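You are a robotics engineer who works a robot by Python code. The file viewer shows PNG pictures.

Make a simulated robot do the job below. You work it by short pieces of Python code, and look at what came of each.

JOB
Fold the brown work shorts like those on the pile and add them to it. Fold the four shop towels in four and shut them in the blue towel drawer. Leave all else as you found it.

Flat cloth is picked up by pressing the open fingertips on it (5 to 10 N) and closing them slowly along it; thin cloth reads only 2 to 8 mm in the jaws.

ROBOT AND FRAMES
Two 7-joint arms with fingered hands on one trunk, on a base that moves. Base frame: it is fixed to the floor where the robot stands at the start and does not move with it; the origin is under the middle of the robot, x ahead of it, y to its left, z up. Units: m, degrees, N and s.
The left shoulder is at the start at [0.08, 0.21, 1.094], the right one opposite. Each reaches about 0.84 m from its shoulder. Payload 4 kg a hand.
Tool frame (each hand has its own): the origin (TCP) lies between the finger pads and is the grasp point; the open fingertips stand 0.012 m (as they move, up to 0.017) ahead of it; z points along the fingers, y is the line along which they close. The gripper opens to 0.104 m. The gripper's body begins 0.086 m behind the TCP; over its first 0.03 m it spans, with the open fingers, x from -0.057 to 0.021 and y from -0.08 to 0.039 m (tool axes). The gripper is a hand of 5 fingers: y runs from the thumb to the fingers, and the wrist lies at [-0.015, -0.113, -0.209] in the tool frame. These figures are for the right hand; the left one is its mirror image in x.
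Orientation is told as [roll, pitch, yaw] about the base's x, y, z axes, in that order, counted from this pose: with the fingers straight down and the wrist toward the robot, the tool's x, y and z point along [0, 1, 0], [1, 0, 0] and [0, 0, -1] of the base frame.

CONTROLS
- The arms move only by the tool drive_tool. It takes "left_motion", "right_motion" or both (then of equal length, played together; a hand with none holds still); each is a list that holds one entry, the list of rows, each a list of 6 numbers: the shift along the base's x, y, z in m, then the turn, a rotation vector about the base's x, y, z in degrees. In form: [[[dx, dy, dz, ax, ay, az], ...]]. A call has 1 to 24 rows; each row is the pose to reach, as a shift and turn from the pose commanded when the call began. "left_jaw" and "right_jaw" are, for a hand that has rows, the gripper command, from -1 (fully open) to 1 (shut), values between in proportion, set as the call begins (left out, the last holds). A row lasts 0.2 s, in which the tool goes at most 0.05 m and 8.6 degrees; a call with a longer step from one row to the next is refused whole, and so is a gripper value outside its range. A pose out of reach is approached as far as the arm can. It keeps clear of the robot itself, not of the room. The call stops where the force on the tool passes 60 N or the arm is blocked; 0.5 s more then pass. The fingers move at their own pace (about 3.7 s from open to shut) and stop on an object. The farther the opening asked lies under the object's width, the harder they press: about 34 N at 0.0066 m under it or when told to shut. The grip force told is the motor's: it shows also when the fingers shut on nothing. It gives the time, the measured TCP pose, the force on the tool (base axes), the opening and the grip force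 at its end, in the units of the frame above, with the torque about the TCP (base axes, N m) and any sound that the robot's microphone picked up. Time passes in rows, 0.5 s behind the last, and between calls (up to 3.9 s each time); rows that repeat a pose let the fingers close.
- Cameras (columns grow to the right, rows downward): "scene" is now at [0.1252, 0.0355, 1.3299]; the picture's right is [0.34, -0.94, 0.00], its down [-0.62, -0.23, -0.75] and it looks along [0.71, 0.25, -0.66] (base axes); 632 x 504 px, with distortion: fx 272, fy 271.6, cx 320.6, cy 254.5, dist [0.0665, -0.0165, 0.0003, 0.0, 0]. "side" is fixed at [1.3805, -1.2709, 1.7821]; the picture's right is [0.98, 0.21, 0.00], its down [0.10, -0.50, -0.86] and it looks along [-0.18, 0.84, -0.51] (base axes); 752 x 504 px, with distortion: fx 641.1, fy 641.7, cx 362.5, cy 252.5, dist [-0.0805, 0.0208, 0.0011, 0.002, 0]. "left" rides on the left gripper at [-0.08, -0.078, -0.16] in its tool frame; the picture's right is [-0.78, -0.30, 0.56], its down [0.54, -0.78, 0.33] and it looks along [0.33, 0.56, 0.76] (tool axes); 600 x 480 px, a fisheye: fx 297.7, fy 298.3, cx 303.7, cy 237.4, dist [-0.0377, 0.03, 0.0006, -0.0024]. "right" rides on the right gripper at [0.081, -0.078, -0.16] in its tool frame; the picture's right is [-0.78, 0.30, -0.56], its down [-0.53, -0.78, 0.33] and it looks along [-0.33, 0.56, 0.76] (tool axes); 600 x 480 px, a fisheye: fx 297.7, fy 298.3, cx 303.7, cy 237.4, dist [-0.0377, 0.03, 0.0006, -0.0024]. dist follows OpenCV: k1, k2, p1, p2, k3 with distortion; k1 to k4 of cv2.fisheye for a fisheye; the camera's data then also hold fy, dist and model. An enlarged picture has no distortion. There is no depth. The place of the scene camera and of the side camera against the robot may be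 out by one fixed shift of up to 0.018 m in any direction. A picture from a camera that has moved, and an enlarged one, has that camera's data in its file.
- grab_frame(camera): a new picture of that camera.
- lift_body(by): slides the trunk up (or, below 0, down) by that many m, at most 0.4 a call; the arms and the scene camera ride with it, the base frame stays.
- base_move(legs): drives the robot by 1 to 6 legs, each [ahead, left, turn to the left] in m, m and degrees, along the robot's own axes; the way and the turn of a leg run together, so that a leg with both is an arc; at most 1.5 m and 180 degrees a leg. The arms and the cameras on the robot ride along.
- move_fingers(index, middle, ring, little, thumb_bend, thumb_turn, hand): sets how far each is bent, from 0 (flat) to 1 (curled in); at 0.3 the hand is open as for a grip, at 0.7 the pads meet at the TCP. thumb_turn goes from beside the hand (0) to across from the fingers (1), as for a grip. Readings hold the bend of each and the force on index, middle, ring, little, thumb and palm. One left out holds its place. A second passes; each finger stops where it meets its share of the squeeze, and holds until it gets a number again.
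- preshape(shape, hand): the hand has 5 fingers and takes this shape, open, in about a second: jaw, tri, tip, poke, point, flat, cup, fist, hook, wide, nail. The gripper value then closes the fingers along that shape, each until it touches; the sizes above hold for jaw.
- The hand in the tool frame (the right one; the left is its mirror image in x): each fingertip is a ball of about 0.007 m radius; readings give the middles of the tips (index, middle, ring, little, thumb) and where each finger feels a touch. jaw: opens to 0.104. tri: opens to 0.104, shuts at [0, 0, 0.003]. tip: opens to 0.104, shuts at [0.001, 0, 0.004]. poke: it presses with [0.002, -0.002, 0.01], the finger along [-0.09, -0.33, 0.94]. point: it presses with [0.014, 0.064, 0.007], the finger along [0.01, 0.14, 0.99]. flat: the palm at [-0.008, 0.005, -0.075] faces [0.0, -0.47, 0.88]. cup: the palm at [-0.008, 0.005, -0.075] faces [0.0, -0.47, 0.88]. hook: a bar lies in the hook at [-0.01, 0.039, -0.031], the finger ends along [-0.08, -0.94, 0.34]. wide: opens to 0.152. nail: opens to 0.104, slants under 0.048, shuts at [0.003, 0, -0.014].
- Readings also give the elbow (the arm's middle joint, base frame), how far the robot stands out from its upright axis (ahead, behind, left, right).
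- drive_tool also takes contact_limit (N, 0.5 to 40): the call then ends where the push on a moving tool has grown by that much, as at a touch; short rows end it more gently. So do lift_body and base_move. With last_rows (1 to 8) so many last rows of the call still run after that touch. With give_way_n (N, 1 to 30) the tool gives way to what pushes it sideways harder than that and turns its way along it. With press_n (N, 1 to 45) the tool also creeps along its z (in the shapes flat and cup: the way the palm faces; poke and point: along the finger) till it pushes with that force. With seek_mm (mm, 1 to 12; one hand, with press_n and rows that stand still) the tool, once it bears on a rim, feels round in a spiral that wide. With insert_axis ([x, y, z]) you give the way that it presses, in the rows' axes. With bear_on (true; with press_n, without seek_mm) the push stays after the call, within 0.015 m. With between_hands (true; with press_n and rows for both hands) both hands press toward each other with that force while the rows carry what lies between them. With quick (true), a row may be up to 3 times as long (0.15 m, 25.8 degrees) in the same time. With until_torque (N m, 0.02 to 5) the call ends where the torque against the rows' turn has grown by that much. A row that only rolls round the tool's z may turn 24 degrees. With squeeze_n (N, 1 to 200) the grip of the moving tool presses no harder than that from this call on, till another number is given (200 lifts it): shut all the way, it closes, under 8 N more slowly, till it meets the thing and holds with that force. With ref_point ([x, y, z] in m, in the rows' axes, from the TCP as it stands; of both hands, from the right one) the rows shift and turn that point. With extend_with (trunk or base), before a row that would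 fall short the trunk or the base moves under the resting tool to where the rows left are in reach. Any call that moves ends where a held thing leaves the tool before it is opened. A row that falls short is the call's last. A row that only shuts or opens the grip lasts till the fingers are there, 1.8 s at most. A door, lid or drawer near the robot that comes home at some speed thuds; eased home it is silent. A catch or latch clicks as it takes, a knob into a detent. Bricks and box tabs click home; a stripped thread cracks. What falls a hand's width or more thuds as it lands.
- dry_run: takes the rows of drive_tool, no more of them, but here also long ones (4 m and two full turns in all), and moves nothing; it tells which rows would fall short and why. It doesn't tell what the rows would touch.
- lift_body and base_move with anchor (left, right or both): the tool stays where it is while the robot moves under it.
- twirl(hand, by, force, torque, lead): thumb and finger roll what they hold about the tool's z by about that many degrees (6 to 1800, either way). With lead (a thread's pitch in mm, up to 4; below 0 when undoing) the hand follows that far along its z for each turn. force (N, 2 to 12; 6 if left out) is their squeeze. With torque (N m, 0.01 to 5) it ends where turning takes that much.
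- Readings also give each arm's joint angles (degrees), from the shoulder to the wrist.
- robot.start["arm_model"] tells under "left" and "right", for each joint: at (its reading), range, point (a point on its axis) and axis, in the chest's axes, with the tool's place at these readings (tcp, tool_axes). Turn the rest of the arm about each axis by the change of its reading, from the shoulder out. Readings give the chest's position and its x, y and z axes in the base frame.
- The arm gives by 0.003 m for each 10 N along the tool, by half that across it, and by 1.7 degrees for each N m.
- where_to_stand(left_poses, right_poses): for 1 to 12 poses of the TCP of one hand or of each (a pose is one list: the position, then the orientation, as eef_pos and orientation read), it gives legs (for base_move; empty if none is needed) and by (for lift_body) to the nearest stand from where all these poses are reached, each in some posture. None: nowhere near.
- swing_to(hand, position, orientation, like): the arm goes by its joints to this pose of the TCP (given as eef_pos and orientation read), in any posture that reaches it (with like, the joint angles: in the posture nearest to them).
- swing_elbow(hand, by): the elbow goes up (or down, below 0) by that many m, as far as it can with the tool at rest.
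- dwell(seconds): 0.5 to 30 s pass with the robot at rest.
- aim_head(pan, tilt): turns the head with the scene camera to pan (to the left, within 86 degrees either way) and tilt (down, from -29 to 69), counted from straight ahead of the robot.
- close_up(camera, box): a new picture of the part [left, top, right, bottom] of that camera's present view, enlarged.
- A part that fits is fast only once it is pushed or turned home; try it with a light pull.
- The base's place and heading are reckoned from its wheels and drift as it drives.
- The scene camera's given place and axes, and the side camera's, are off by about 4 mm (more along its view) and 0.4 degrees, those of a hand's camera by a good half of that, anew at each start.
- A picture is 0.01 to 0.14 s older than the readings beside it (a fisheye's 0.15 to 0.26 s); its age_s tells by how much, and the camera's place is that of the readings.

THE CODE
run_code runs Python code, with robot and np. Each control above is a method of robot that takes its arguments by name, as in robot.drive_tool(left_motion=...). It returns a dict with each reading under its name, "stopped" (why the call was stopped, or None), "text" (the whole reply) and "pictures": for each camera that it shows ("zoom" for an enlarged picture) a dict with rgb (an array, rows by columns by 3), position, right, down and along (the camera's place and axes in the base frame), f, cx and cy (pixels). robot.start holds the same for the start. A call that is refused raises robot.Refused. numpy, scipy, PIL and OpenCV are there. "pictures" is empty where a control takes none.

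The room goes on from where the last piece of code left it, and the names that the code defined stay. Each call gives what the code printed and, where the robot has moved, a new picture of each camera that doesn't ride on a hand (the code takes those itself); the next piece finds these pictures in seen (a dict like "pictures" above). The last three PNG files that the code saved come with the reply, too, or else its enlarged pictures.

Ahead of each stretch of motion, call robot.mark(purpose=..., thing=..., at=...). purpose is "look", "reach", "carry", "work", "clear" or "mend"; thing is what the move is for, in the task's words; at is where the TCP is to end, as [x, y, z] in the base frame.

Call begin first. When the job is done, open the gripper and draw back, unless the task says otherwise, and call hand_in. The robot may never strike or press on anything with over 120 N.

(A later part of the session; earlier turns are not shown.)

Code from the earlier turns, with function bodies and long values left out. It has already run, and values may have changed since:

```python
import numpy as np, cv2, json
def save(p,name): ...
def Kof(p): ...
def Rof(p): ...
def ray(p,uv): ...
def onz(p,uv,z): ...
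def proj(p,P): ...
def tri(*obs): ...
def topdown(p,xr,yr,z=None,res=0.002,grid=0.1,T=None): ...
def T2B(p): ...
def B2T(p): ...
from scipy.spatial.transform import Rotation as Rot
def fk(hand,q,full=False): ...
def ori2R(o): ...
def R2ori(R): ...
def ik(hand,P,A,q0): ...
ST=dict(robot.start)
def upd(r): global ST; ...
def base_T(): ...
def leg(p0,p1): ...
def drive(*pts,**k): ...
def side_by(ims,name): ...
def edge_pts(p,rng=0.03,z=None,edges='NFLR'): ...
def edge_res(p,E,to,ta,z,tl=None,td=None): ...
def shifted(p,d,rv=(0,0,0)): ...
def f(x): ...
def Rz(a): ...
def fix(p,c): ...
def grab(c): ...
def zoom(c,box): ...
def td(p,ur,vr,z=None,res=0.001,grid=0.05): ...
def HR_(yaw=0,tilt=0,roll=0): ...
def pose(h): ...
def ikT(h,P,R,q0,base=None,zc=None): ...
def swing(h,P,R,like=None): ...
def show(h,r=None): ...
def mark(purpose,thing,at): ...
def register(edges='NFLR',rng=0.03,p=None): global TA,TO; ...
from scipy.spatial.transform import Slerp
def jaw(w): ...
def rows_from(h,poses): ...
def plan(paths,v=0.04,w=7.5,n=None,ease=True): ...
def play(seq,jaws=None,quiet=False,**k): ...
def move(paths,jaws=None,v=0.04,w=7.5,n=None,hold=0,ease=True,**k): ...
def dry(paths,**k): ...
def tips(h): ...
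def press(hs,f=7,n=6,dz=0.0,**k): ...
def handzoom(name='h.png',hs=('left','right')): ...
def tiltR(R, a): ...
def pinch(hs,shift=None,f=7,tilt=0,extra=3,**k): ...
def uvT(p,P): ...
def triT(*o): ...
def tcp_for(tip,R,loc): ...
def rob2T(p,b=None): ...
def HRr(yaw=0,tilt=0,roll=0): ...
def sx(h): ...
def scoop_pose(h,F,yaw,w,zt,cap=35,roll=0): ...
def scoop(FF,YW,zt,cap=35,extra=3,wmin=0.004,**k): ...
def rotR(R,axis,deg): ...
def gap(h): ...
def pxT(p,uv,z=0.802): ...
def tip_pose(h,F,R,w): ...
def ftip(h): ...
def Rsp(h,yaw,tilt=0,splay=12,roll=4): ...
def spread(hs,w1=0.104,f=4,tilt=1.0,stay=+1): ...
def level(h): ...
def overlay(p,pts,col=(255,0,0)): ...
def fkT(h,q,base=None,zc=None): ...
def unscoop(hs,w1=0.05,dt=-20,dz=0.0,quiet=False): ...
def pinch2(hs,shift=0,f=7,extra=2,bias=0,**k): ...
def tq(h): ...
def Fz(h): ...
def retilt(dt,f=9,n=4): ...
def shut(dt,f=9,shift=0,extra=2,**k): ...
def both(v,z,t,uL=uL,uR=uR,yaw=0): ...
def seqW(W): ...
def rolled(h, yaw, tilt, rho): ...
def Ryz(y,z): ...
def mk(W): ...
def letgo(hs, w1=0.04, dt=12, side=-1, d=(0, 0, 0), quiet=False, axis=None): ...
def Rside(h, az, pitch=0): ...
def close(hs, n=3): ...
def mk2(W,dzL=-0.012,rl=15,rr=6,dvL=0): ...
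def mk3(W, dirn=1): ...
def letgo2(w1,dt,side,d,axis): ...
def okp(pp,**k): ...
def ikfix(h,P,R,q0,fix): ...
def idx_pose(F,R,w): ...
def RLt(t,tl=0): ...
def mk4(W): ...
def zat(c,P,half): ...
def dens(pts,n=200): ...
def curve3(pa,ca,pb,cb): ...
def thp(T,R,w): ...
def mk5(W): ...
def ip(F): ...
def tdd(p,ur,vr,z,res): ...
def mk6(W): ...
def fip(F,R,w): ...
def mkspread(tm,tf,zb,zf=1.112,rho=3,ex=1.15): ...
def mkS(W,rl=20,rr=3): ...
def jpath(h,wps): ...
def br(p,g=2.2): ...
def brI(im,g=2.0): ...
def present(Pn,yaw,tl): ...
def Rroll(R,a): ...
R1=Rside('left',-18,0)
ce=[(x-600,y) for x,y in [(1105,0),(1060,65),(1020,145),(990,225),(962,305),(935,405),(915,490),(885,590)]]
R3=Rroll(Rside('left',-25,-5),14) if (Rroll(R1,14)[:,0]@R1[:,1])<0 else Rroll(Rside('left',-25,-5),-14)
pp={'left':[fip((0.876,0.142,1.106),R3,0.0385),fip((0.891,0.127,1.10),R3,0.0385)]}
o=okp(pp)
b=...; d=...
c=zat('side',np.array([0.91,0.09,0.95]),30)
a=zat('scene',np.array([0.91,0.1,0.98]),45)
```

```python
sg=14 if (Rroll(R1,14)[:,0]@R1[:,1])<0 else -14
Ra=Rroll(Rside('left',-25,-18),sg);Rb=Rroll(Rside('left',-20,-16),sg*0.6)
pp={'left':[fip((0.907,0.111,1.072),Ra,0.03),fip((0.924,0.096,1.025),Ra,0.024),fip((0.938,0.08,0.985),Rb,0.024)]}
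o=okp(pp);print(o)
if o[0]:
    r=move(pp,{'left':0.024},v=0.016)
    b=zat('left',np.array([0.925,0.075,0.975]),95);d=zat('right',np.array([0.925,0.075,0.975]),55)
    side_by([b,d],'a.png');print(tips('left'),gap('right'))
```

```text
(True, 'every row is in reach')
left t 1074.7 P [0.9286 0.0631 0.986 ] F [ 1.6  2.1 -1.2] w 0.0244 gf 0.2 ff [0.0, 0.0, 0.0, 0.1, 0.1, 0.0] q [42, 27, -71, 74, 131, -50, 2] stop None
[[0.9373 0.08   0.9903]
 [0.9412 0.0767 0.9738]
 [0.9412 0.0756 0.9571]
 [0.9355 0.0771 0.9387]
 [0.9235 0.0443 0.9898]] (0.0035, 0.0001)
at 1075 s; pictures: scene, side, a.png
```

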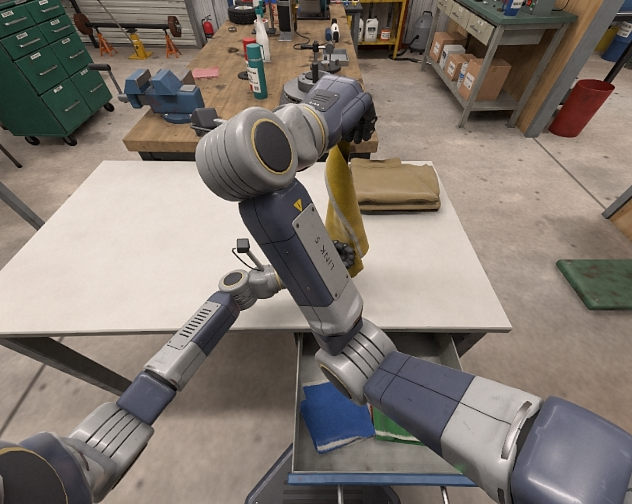

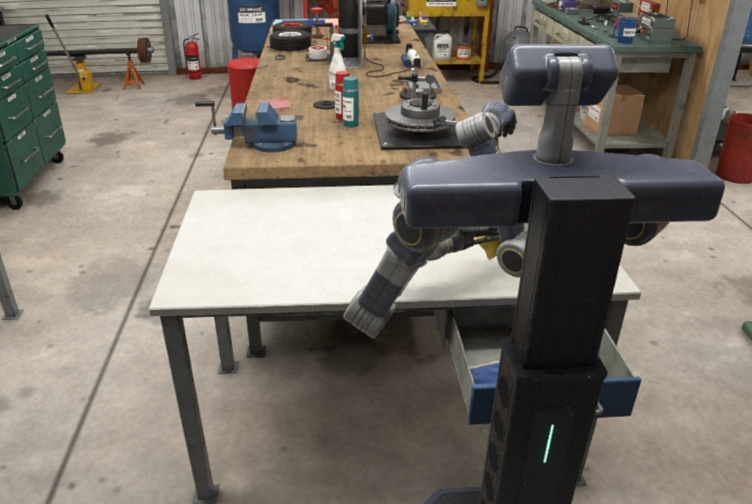

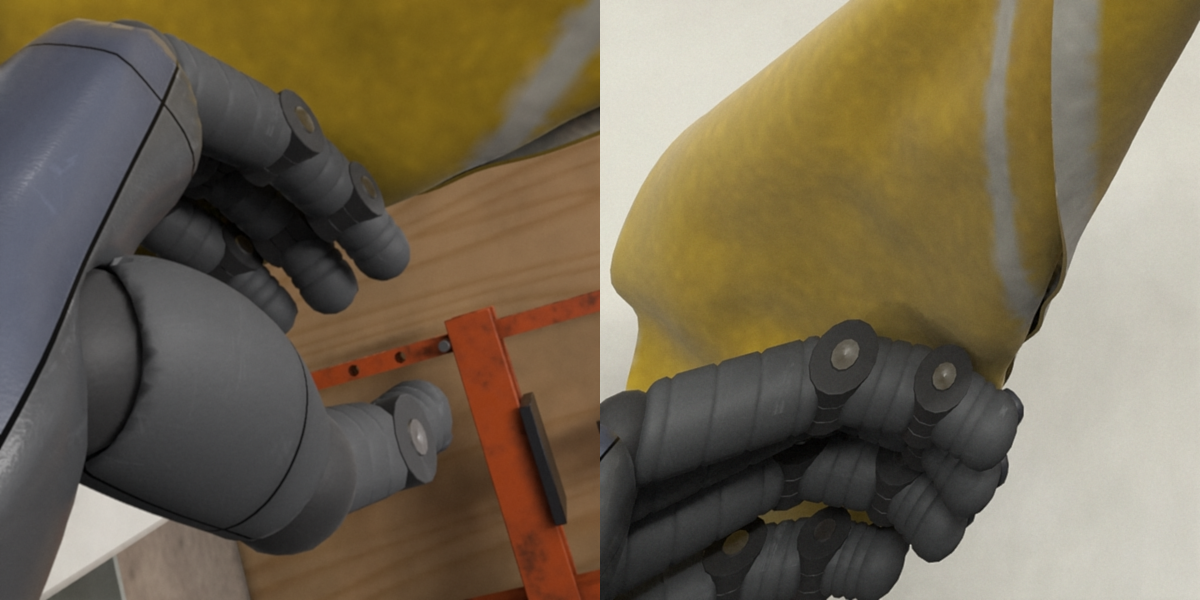

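```python
PL,RL=pose('left');PR,RR=pose('right')
for yaw,tl,z in [(20,55,1.335),(35,55,1.335),(35,45,1.33),(10,60,1.335)]:
    pp={'right':[((0.915,0.135,1.27),HR_((yaw-30)/2,(42+tl)/2)),((0.92,0.14,z),HR_(yaw,tl))],'left':[((0.87,0.055,0.98),Rside('left',-8,-8)),((0.80,0.07,0.97),Rside('left',5,-5))]}
    print(yaw,tl,z,okp(pp))
```

```text
20 55 1.335 (True, 'every row is in reach')
35 55 1.335 (True, 'every row is in reach')
35 45 1.33 (True, 'every row is in reach')
10 60 1.335 (True, 'every row is in reach')
at 1075 s; pictures: scene, side
```

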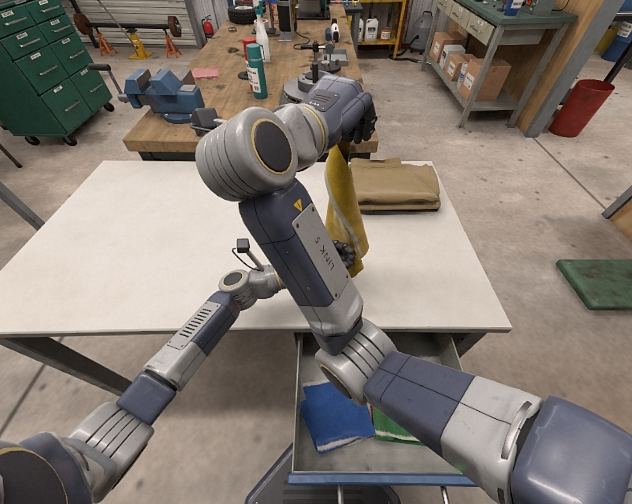

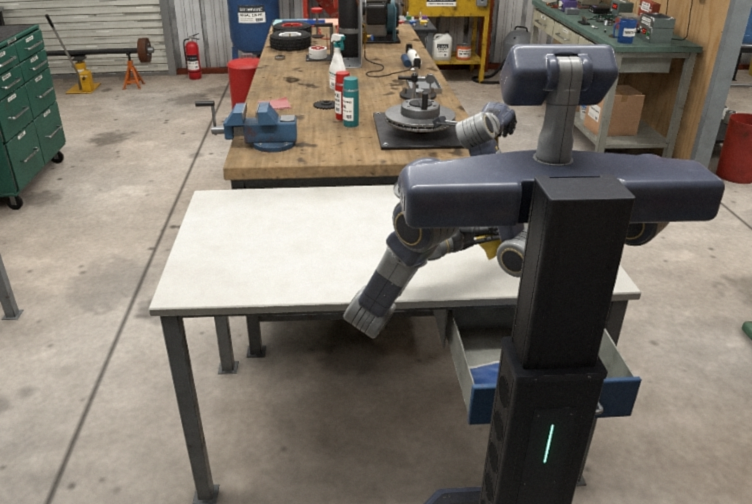

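```python
pp={'right':[((0.915,0.135,1.27),HR_(-3,48)),((0.92,0.14,1.335),HR_(25,55))],'left':[((0.87,0.055,0.98),Rside('left',-8,-8)),((0.80,0.07,0.97),Rside('left',5,-5))]}
mark('mend','yellow shop towel',(0.80,0.07,0.97))
r=move(pp,{'left':0.04},v=0.025);print(gap('right'),B2T(ST['left_elbow']))
C=np.array([0.92,0.14,1.08])
a=zat('scene',C,90);b=zat('left',C+[0,0,-0.04],130);d=zat('right',C,120)
save(a,'a.png');side_by([b,d],'b.png')
```

```text
right t 1078.2 P [0.9196 0.1393 1.3349] F [-1.5  0.3 -0.3] w 0.0 gf 33.9 ff [0.0, 0.1, 0.0, 0.0, 0.0, 0.1] q [-27, 66, 16, 111, 6, -85, -14] stop None
left t 1078.2 P [0.8002 0.0697 0.9708] F [ 1.3  0.1 -2. ] w 0.0395 gf 0.0 ff [0.0, 0.0, 0.1, 0.1, 0.0, 0.0] q [100, 13, -99, 92, 108, -48, -1] stop None
(0.0026, -0.001) [ 0.5999 -0.3629  0.922 ]
at 1080 s; pictures: scene, side, a.png, b.png
```

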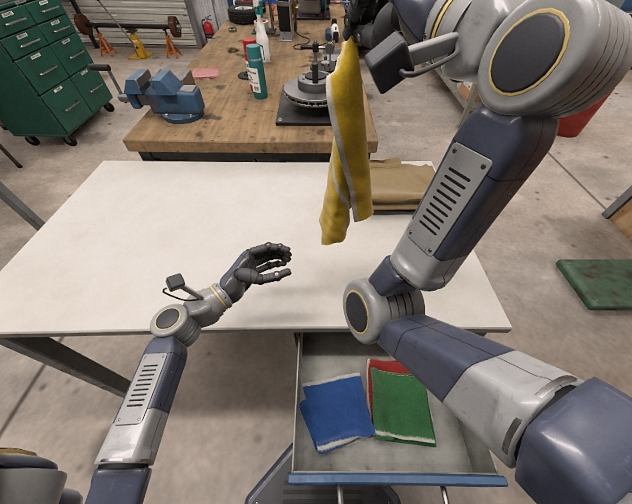

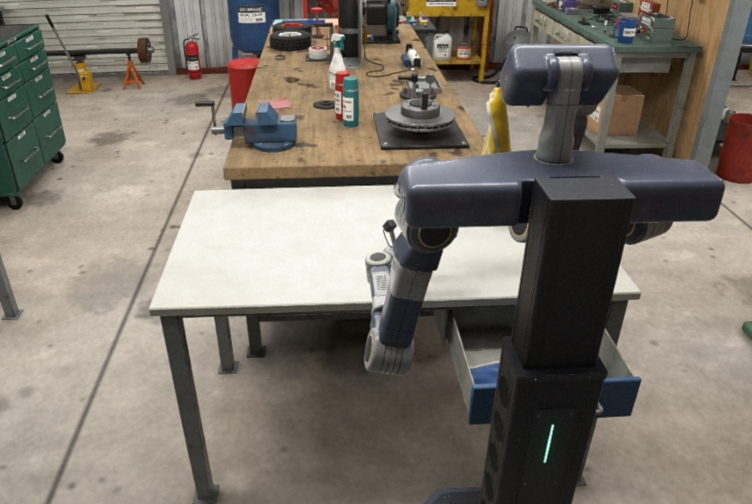

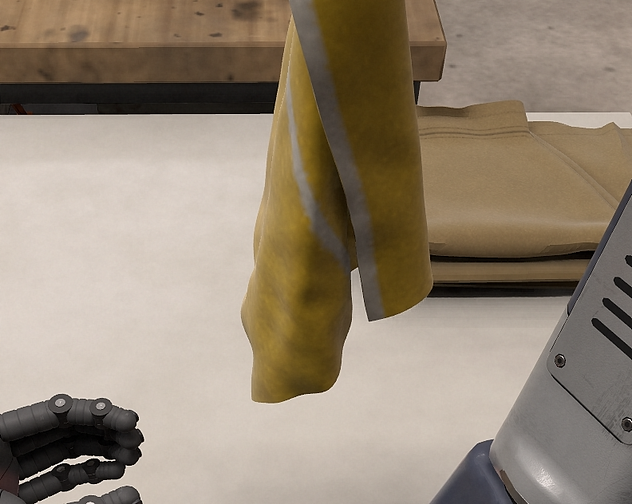

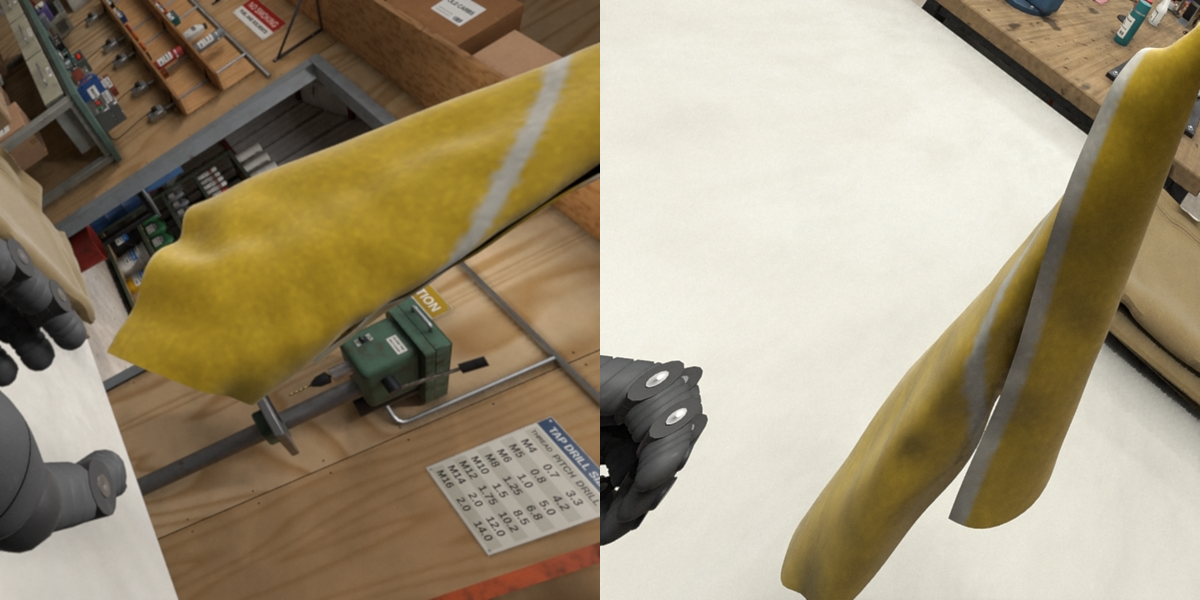

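```python
a=zat('scene',np.array([0.92,0.13,1.02]),52);d=zat('right',np.array([0.92,0.13,1.02]),62);b=zat('left',np.array([0.90,0.13,1.01]),85)
save(a,'a.png');side_by([b,d],'b.png')
```

```text
at 1080 s; pictures: a.png, b.png
```

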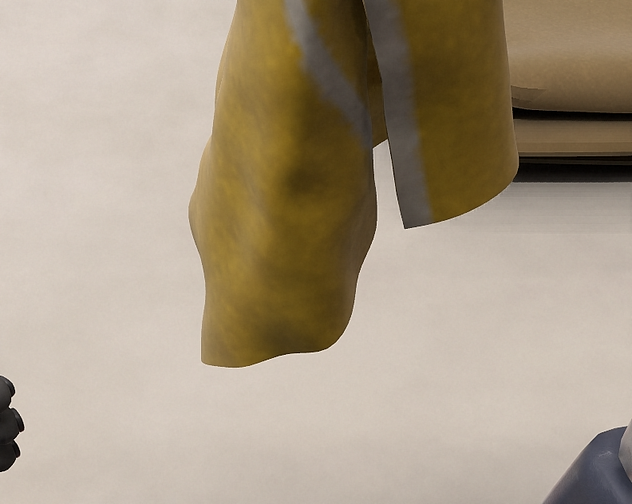

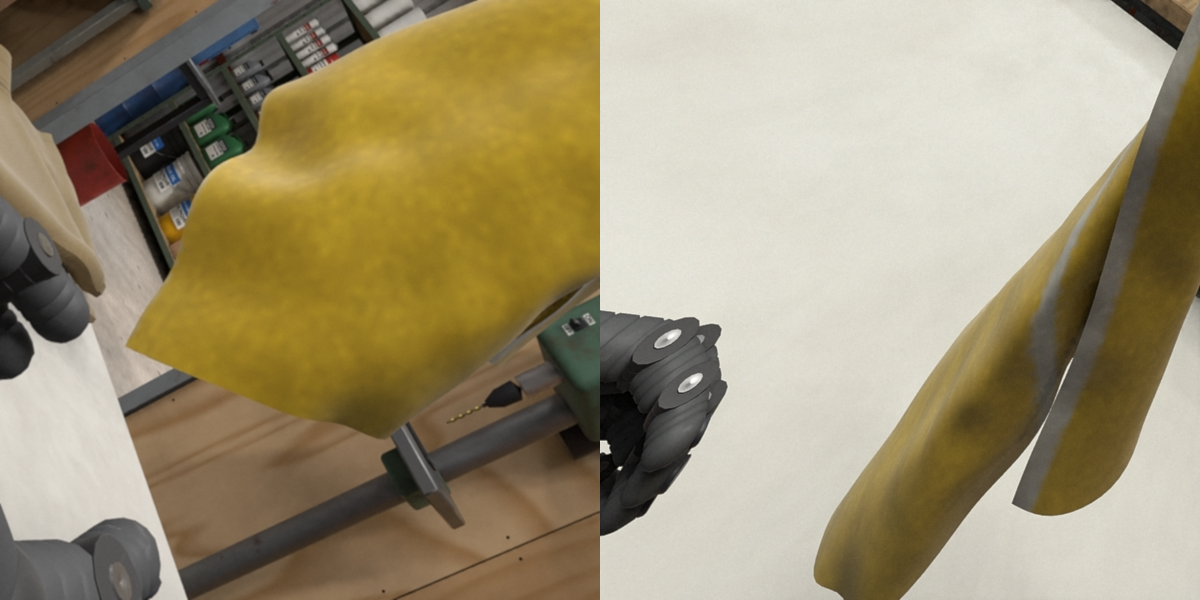

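```python
print('tip',triT((a,(202,361)),(b,(126,346)),(d,(815-600,578))))
curve3(b,[(190,375),(280,412),(385,437)],a,[(202,361),(240,367),(290,355),(330,348),(352,315)])
print('far edge');curve3(b,[(160,290),(190,225),(215,172)],a,[(202,361),(205,290),(197,240),(189,210),(205,155)])
print('H2',triT((a,(405,228)),(d,(1012-600,504))))
curve3(a,[(432,223),(470,211),(505,190)],d,[(x-600,y) for x,y in [(1012,504),(1035,513),(1065,514),(1095,502),(1120,478)]])
curve3(a,[(396,185),(387,135),(378,65),(363,0)],d,[(x-600,y) for x,y in [(1012,504),(1035,445),(1060,390),(1085,330),(1105,260),(1130,170),(1160,80)]])
print('stripe end');curve3(a,[(360,140),(330,85),(300,20)],d,[(x-600,y) for x,y in [(1040,420),(1048,380),(1043,325),(1055,270),(1085,205)]])
```

```text
tip (array([0.8817, 0.1199, 0.9651]), array([0.0076, 0.0074, 0.0144]))
(190, 375) [272. 359.] [0.9044 0.1213 0.9745] 0.0
(280, 412) [324. 349.] [0.9222 0.1056 0.9941] 0.0021
(385, 437) [324. 349.] [0.9197 0.0825 1.0196] 0.0021
far edge
(160, 290) [204. 311.] [0.8791 0.1387 0.9822] 0.0001
(190, 225) [199. 250.] [0.8772 0.1532 0.9999] 0.0
(215, 172) [192. 199.] [0.875  0.1647 1.0148] 0.0
H2 (array([0.9433, 0.1008, 1.0605]), array([0.0006, 0.0006]))
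(432, 223) [434. 513.] [0.9527 0.1029 1.0604] 0.0
(470, 211) [467. 513.] [0.9654 0.1075 1.0614] 0.0
(505, 190) [509. 489.] [0.9787 0.1206 1.0585] 0.0
(396, 185) [426. 468.] [0.9388 0.0972 1.0821] 0.0
(387, 135) [449. 414.] [0.9347 0.0999 1.1   ] 0.0
(378, 65) [474. 356.] [0.9297 0.098  1.1278] 0.0001
(363, 0) [493. 301.] [0.9236 0.0978 1.1506] 0.0
stripe end
(360, 140) [446. 388.] [0.9281 0.1112 1.0883] 0.0
(330, 85) [445. 343.] [0.9164 0.1015 1.1178] 0.0
(300, 20) [451. 290.] [0.9061 0.095  1.1459] 0.0001
at 1080 s; pictures: none, as the robot has not moved
```

```python
Tp=np.array([0.885,0.135,0.955])+[0,0,0.05]
for az,pt in [(-35,-38),(-45,-35),(-25,-40)]:
    R=Rside('left',az,pt);hd=np.array([np.cos(np.radians(az)),np.sin(np.radians(az)),0]);G=Tp+[0,0,0.026]
    sl=Slerp([0,1],Rot.from_matrix(np.array([pose('left')[1],R])))
    pp={'right':[((0.92,0.14,1.36),HR_(28,57)),((0.92,0.14,1.385),HR_(32,60))],'left':[((0.80,0.125,1.005),sl(0.5).as_matrix()),(G-hd*0.075,R)]}
    print(az,pt,okp(pp),okp({'left':pp['left']+[(G,R)]}),ikT('left',G,R,ST['left_joint angles']),np.round(G-0.209*R[:,2]-0.113*R[:,1]+0.015*R[:,0],3))
```

```text
-35 -38 (True, 'every row is in reach') (True, 'every row is in reach') (array([ 12.,  45., -51.,  30., 162., -84.,  -6.]), np.float64(0.0), np.float64(0.0), array([ 0.62, -0.14,  0.99])) [0.693 0.132 0.891]
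-45 -35 (False, 'left hand would fall short: row 8, 9 (row 8: joint 4 at its end (1 is at the shoulder); short by 0.017 m and 6.0 degrees; the last pose is in reach with the trunk moved by -0.1 m; with extend_with the robot looks for a place from ') (False, 'left hand would fall short: row 8, 9 (row 8: joint 4 at its end (1 is at the shoulder); short by 0.018 m and 8.0 degrees; another posture of the arm reaches the last pose; with extend_with the robot looks for a place from which th') (array([   1.,   56.,  -50.,    7.,  162., -101.,   -5.]), np.float64(0.0), np.float64(0.0), array([ 0.65, -0.1 ,  1.03])) [0.69  0.17  0.899]
-25 -40 (True, 'every row is in reach') (True, 'every row is in reach') (array([105., -23., -90.,  79.,  99., -75.,  14.]), np.float64(0.082), np.float64(12.3), array([ 0.79, -0.32,  0.94])) [0.701 0.096 0.885]
at 1080 s; pictures: scene, side
```

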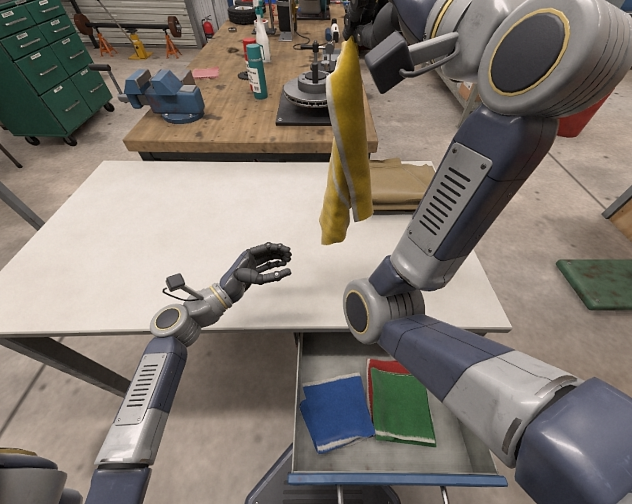

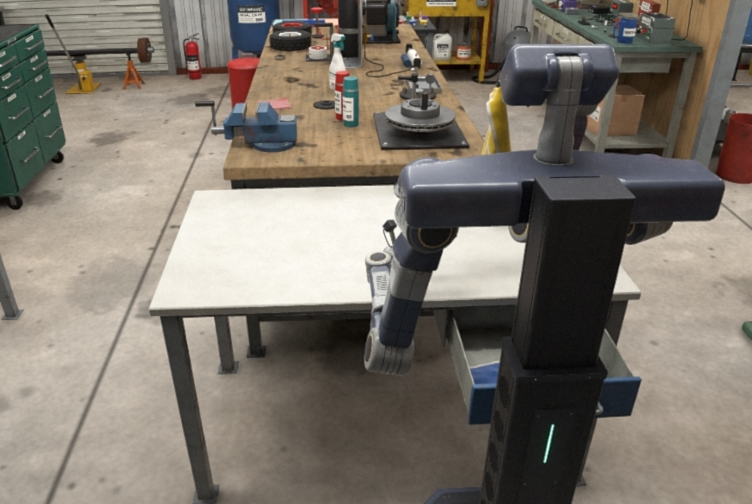

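```python
Tp=np.array([0.885,0.135,0.955])+[0,-0.05,0.05];az,pt=-22,-34
R=Rside('left',az,pt);hd=np.array([np.cos(np.radians(az)),np.sin(np.radians(az)),0]);G=Tp+[0,0,0.026]
sl=Slerp([0,1],Rot.from_matrix(np.array([pose('left')[1],R])))
pp={'right':[((0.92,0.12,1.36),HR_(38,57)),((0.92,0.09,1.385),HR_(52,60))],'left':[((0.80,0.09,1.0),sl(0.5).as_matrix()),(G-hd*0.08,R)]}
o=okp(pp);print(o,okp({'left':pp['left']+[(G,R)]}))
if o[0]:
    mark('mend','yellow shop towel',tuple(G-hd*0.08))
    r=move(pp,v=0.02,w=6);print(gap('right'),B2T(ST['left_elbow']))
    a=zat('scene',Tp+[0,0,0.04],60);b=zat('left',Tp+[0,0,0.03],95);d=zat('right',Tp+[0,0,0.04],62)
    save(a,'a.png');side_by([b,d],'b.png')
```

```text
(True, 'every row is in reach') (True, 'every row is in reach')
right t 1081.7 P [0.9203 0.0894 1.3853] F [-1.6  0.7  0.1] w 0.0 gf 33.9 ff [0.1, 0.0, 0.0, 0.0, 0.1, 0.0] q [-20, 76, 28, 104, 38, -99, -22] stop None
left t 1081.7 P [0.8109 0.1154 1.0307] F [ 2.4  2.2 -1.1] w 0.0395 gf 0.0 ff [0.0, 0.1, 0.1, 0.1, 0.0, 0.0] q [36, 31, -53, 56, 149, -72, -2] stop None
(0.0026, -0.001) [ 0.5701 -0.224   0.951 ]
at 1085 s; pictures: scene, side, a.png, b.png
```

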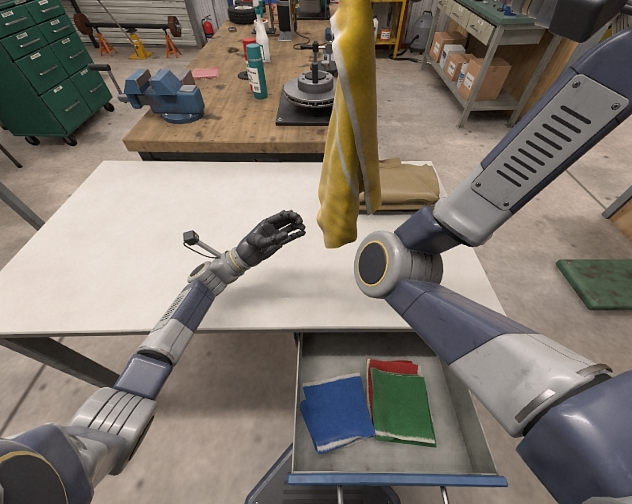

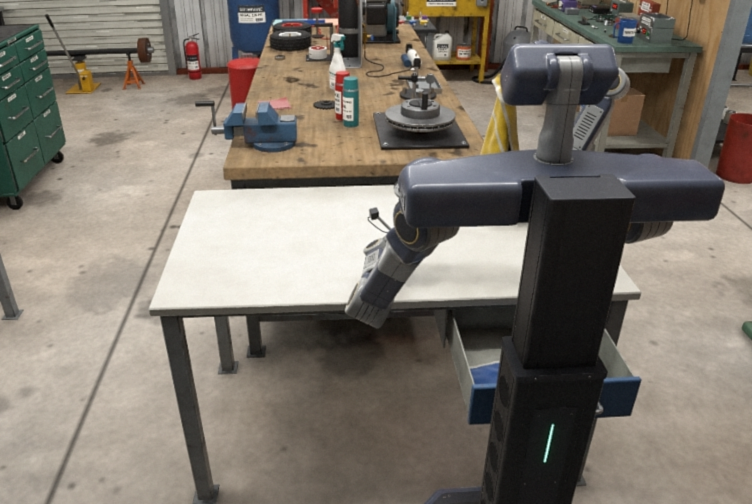

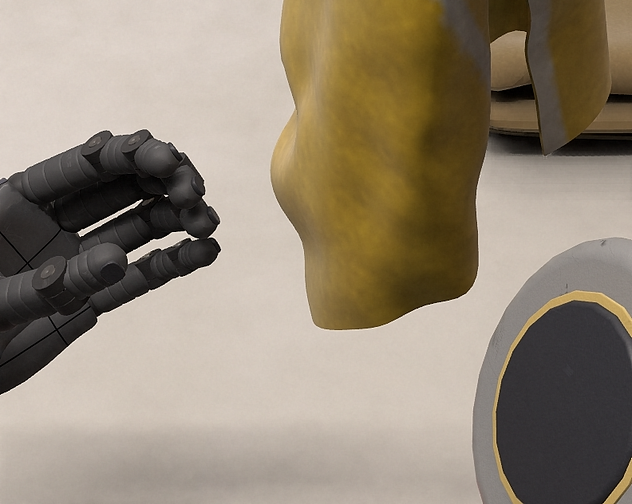

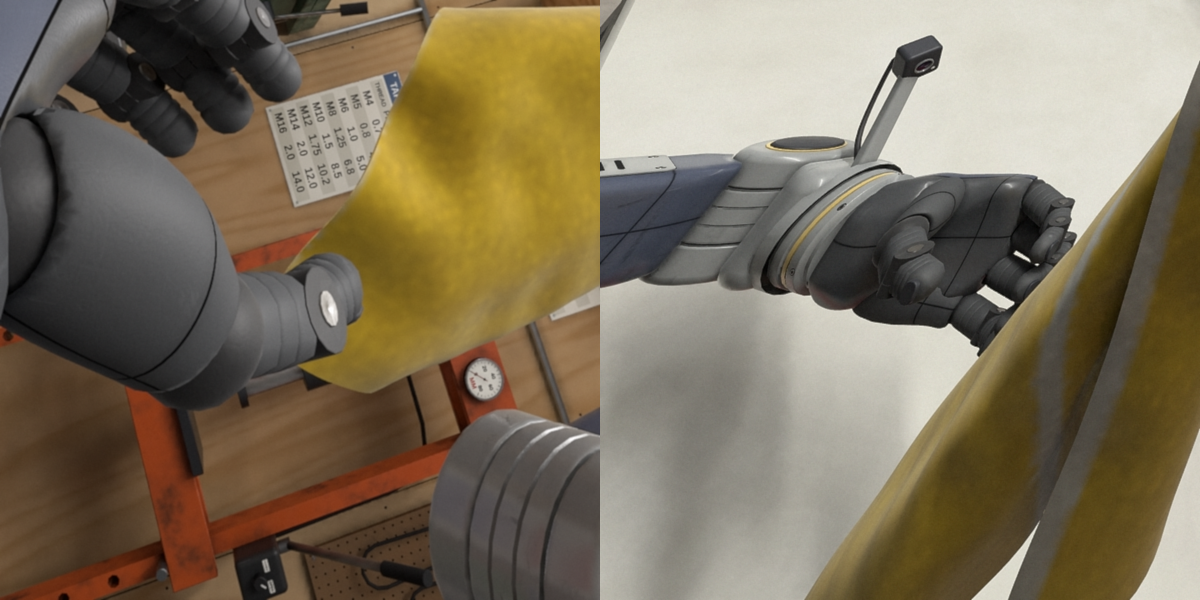

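```python
print('tip',triT((a,(314,327)),(b,(240,332))))
print('far edge');curve3(b,[(290,268),(325,228),(360,185),(395,95),(435,12)],a,[(314,327),(306,290),(303,240),(285,210),(271,175),(280,140),(297,112)])
print('near edge');curve3(b,[(305,368),(340,384),(370,393)],a,[(314,327),(350,329),(390,322),(430,305),(470,292),(478,260)])
print(tips('left'),B2T(ST['right_elbow']))
c=zat('side',np.array([0.89,0.06,1.15]),60);save(c,'a.png')
```

```text
tip (array([0.8831, 0.0733, 1.0144]), array([0.0021, 0.0021]))
far edge
(290, 268) [305. 275.] [0.8799 0.0858 1.0335] 0.0
(325, 228) [299. 233.] [0.8777 0.0944 1.0475] 0.0001
(360, 185) [277. 189.] [0.8694 0.1042 1.061 ] 0.0001
(395, 95) [297. 112.] [0.8766 0.1274 1.0814] 0.0022
(435, 12) [297. 112.] [0.8708 0.1399 1.0891] 0.0174
near edge
(305, 368) [314. 327.] [0.8828 0.0577 1.0313] 0.0028
(340, 384) [314. 327.] [0.8827 0.0499 1.0404] 0.0027
(370, 393) [314. 327.] [0.8827 0.044  1.0482] 0.002
[[0.821  0.1402 1.0382]
 [0.8296 0.1372 1.0237]
 [0.8347 0.1354 1.0091]
 [0.836  0.1381 0.9888]
 [0.8034 0.0882 1.0323]] [ 0.9816 -0.0657  1.125 ]
at 1085 s; pictures: a.png
```

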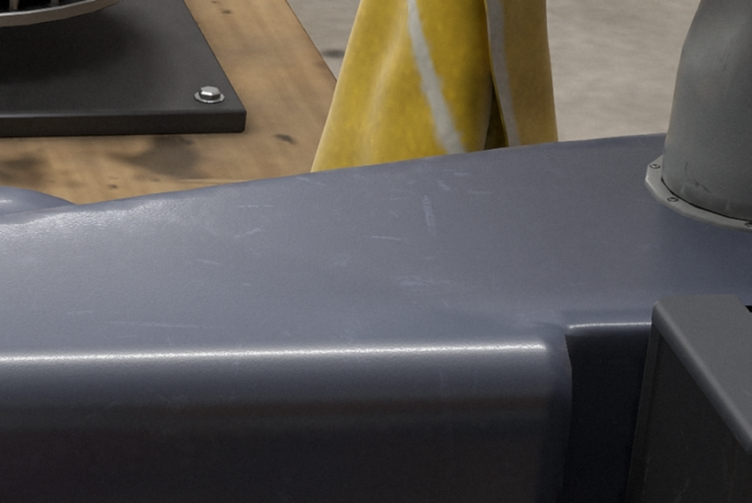

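```python
az,pt=-30,-34
R=Rside('left',az,pt);hd=np.array([np.cos(np.radians(az)),np.sin(np.radians(az)),0]);G=np.array([0.888,0.075,1.036])
pp={'left':[(G-hd*0.04+[0,0.002,-0.006],R),(G,R)]}
o=okp(pp);print(o)
if o[0]:
    mark('mend','yellow shop towel',tuple(G))
    r=move(pp,v=0.018);print(tips('left'))
    a=zat('scene',G,42);b=zat('left',G,85)
    side_by([a,b],'a.png')
```

```text
(True, 'every row is in reach')
left t 1086.3 P [0.8886 0.0744 1.0358] F [ 2.2  2.1 -1.7] w 0.0395 gf 0.1 ff [0.1, 0.1, 0.0, 0.1, 0.0, 0.1] q [26, 26, -47, 62, 142, -70, 0] stop None
[[0.902  0.0975 1.0434]
 [0.9101 0.0934 1.0289]
 [0.9149 0.091  1.0143]
 [0.9166 0.0935 0.9939]
 [0.8775 0.0484 1.0373]]
at 1086 s; pictures: scene, side, a.png
```

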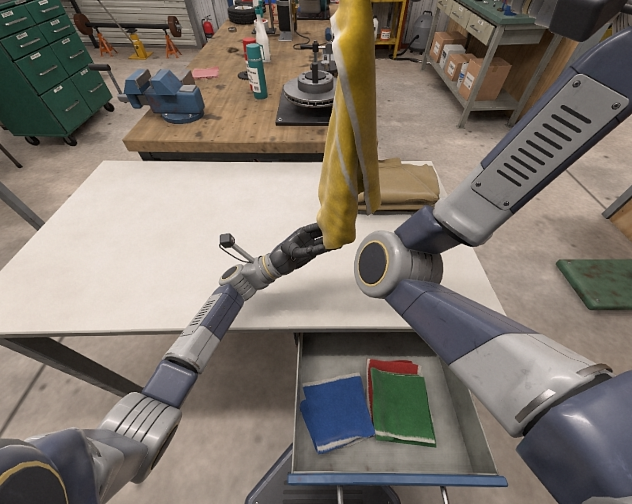

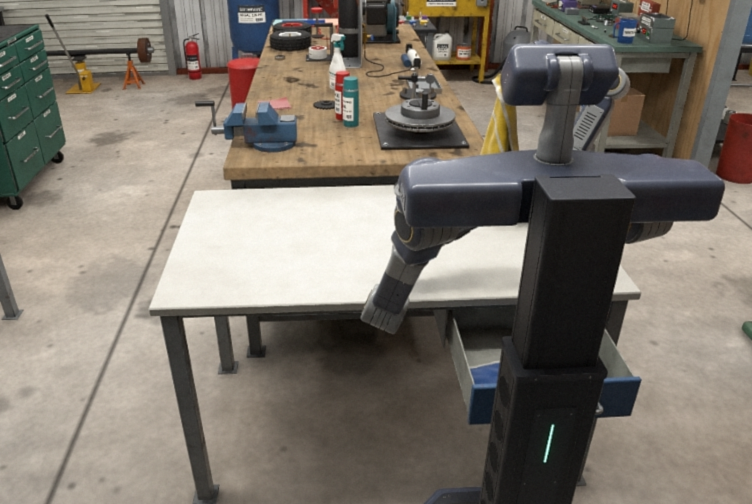

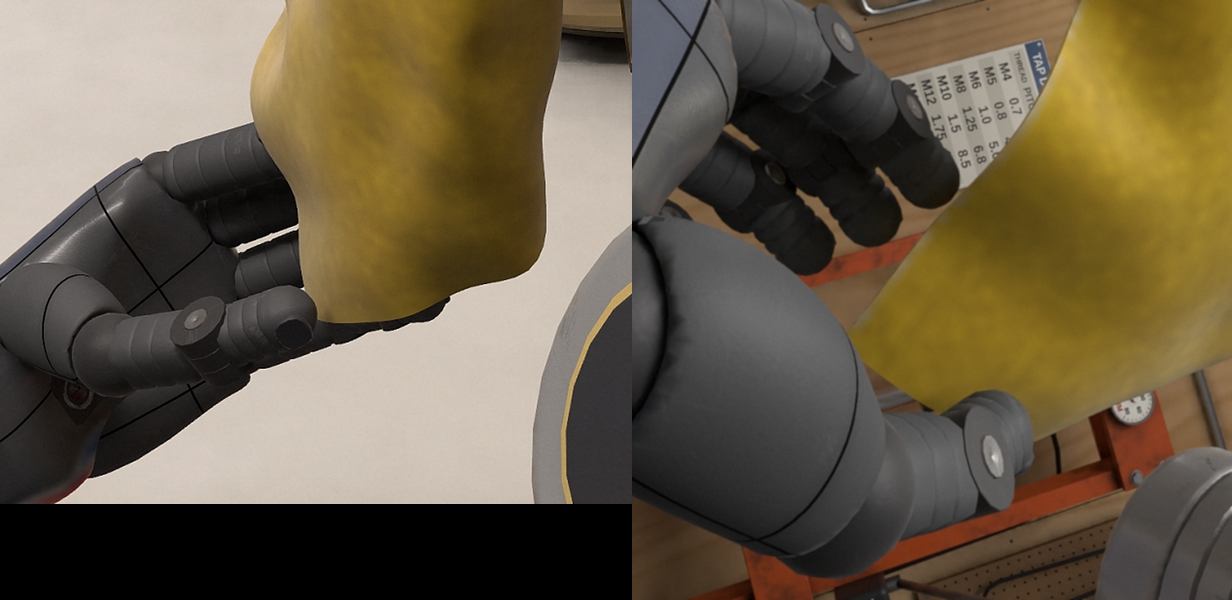

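```python
Tp,e=triT((a,(314,318)),(b,(846-632,338)));print(Tp,e)
P,R=pose('left')
curve3(b,[(x-632,y) for x,y in [(890,283),(930,232),(975,182),(1020,125)]],a,[(314,318),(302,285),(298,215),(280,170),(256,130),(251,90)])
curve3(b,[(x-632,y) for x,y in [(895,385),(935,412),(1035,440)]],a,[(314,318),(350,323),(405,315),(450,297),(510,278),(540,262)])
print(R.T@(Tp-P))
```

```text
[0.8857 0.0702 1.0171] [0.0005 0.0005]
(258, 283) [301. 273.] [0.8823 0.0777 1.0276] 0.0001
(298, 232) [299. 226.] [0.8817 0.0851 1.0379] 0.0
(343, 182) [284. 179.] [0.8778 0.0921 1.0484] 0.0
(388, 125) [256. 131.] [0.8707 0.1001 1.0583] 0.0
(263, 385) [327. 320.] [0.8886 0.0597 1.0253] 0.0025
(303, 412) [341. 322.] [0.892  0.0521 1.0323] 0.0032
(403, 440) [342. 322.] [0.8919 0.0394 1.0493] 0.0016
[ 0.0152 -0.0052 -0.0108]
at 1086 s; pictures: none, as the robot has not moved
```

```python
Q=P+R@np.array([-0.004,-0.003,0.008])
seq={'left':[(P+(Q-P)*s,R) for s in (0.25,0.55,0.8,1,1,1,1,1)]}
r=play(seq,{'left':0.0});close(['left'],n=1)
a=zat('scene',Q,42);b=zat('left',Q,85);side_by([a,b],'a.png')
```

```text
left t 1088.4 P [0.89   0.0699 1.0436] F [ 2.7  1.3 -1.8] w 0.0 gf 23.1 ff [0.1, 0.1, 0.0, 0.1, 0.1, 0.1] q [27, 25, -48, 65, 141, -69, 1] stop None
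left t 1089.2 P [0.89   0.0699 1.0436] F [ 2.6  1.4 -1.8] w 0.0 gf 34.0 ff [0.1, 0.0, 0.0, 0.0, 0.0, 0.0] q [27, 25, -48, 65, 141, -69, 1] stop None
left (0.0117, 0.0079)
at 1090 s; pictures: scene, side, a.png
```

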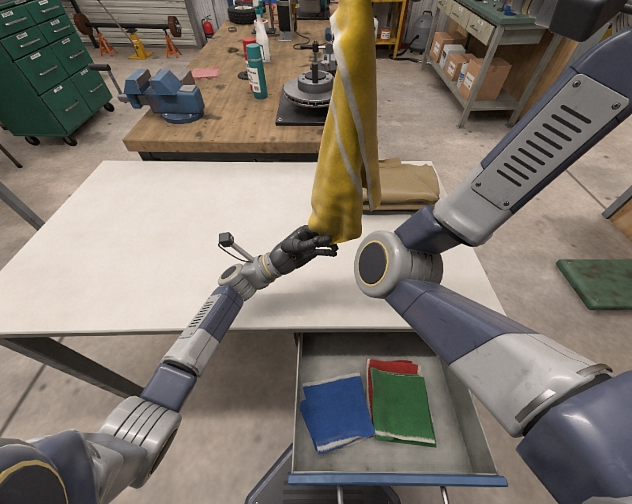

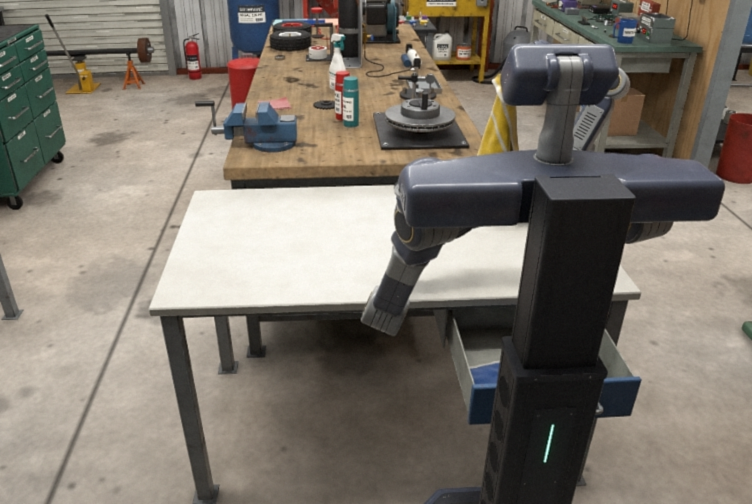

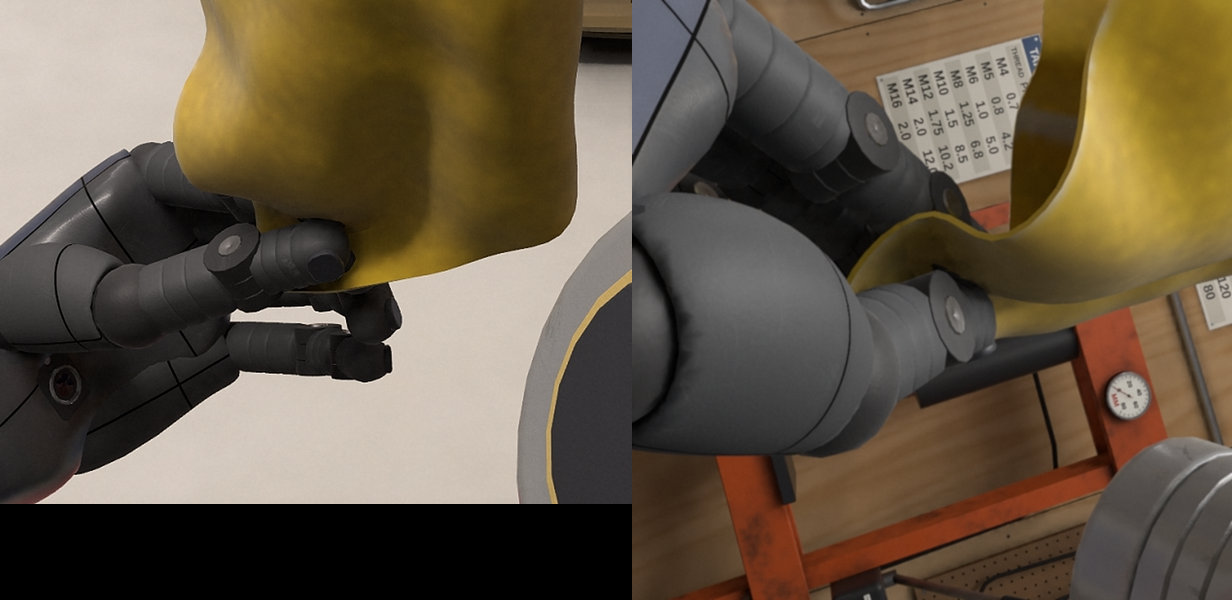

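```python
PL,RL=pose('left');PR,RR=pose('right')
RL1=Rside('left',-32,35);RL2=HR_(-72,30);RRn=Rside('right',160,18)
sa=Slerp([0,0.5,1],Rot.from_matrix(np.array([RL,RL1,RL2])));sb=Slerp([0,1],Rot.from_matrix(np.array([RR,RRn])))
pl=[(0.83,0.07,1.08),(0.785,0.06,1.15),(0.80,0.04,1.20),(0.845,0.02,1.215)];pr=[(1.0,0.085,1.33),(1.08,0.075,1.22),(1.07,0.06,1.08),(1.0,0.04,0.97)]
pp={'left':[(p,sa(s).as_matrix()) for p,s in zip(pl,(0.25,0.5,0.75,1))],'right':[(p,sb(s).as_matrix()) for p,s in zip(pr,(0.25,0.5,0.75,1))]}
seq=plan(pp,v=0.035);print(okp(pp),len(seq['left']),max(np.linalg.norm(x[0]-y[0]) for x,y in zip(seq['left'],seq['right'])))
```

```text
(True, 'every row is in reach') 19 0.33956831329195253
at 1090 s; pictures: scene, side
```

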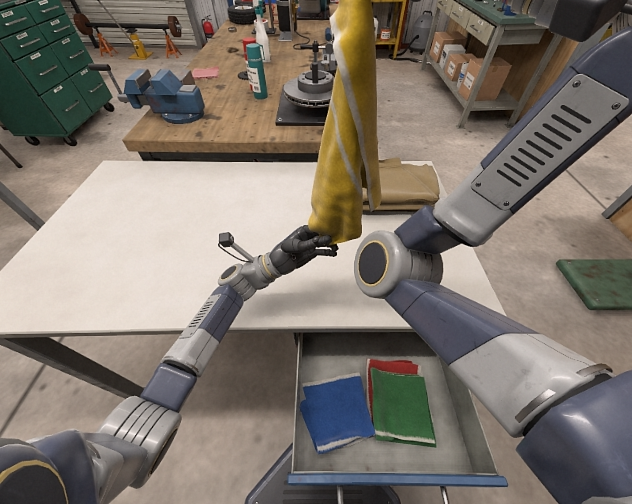

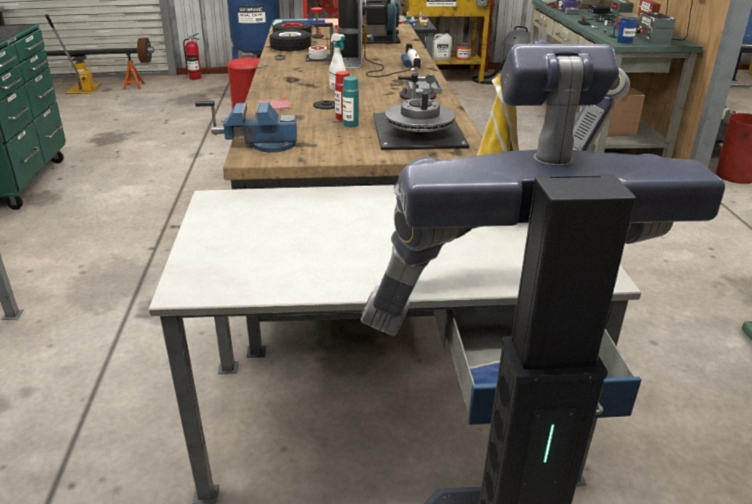

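```python
mark('mend','yellow shop towel',pl[-1])
r=play(seq);print(gap('left'),gap('right'))
C=np.array([0.9,0.03,1.04])
a=zat('scene',C,110);b=grab('left');d=grab('right')
save(a,'a.png');side_by([b,d],'b.png')
```

```text
left t 1094.9 P [0.8454 0.0203 1.2152] F [-1.5  0.9 -1.2] w 0.0 gf 34.1 ff [0.1, 0.1, 0.0, 0.1, 0.0, 0.0] q [42, 74, -44, 107, 100, -72, -11] stop None
right t 1094.9 P [1.0002 0.0409 0.9709] F [-0.8 -2.4 -1.6] w 0.0 gf 33.7 ff [0.1, 0.0, 0.0, 0.1, 0.1, 0.0] q [-19, -13, 32, 116, 64, -51, 22] stop None
(0.0084, 0.0019) (0.0026, -0.001)
at 1097 s; pictures: scene, side, a.png, b.png
```

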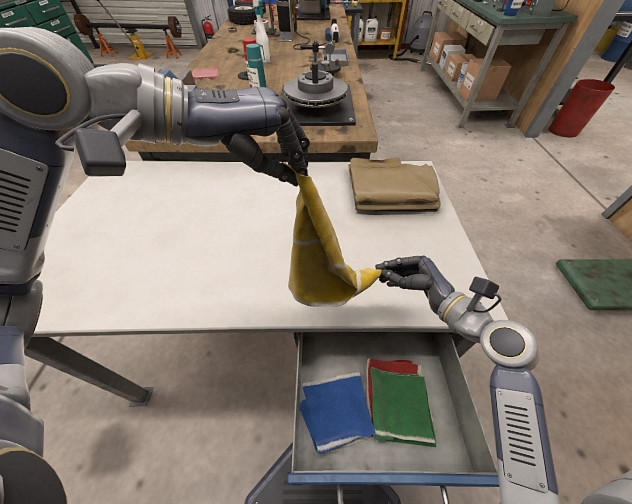

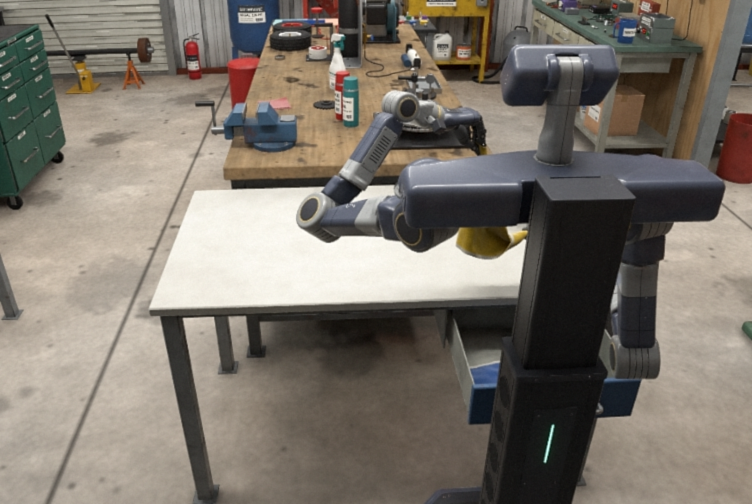

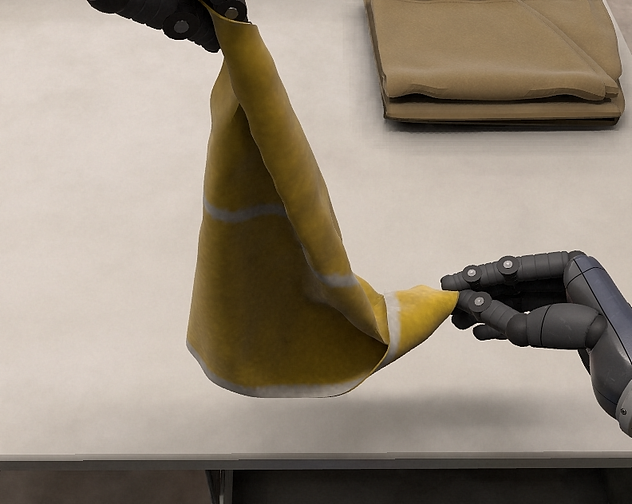

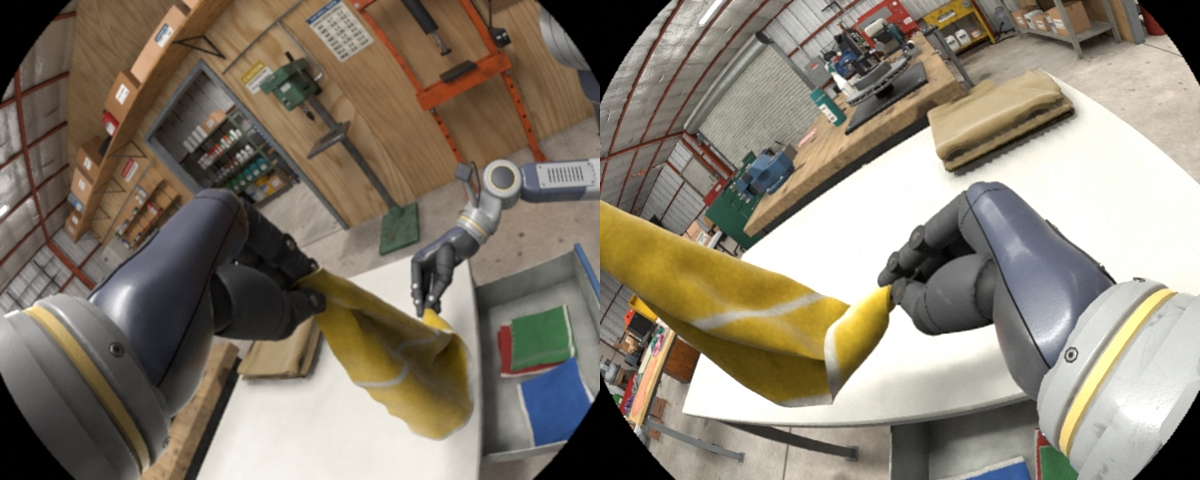

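```python
P,R=pose('right')
r=play(plan({'right':[(P+[0.02,0,0],R)]},n=7),{'right':0.04})
pp={'left':[((0.85,0.005,1.218),HR_(-110,30)),((0.858,-0.012,1.218),HR_(-146,28))]}
o=okp(pp);print(o)
a0=zat('scene',np.array([0.86,0.02,1.02]),110);save(a0,'a.png')
d0_=grab('right');save(d0_,'b.png')
```

```text
right t 1098.4 P [1.0204 0.041  0.9702] F [-1.3 -2.7 -0.7] w 0.039 gf 0.1 ff [0.0, 0.0, 0.1, 0.0, 0.0, 0.1] q [-17, -12, 35, 115, 67, -56, 19] stop None
(True, 'every row is in reach')
at 1102 s; pictures: scene, side, a.png, b.png
```

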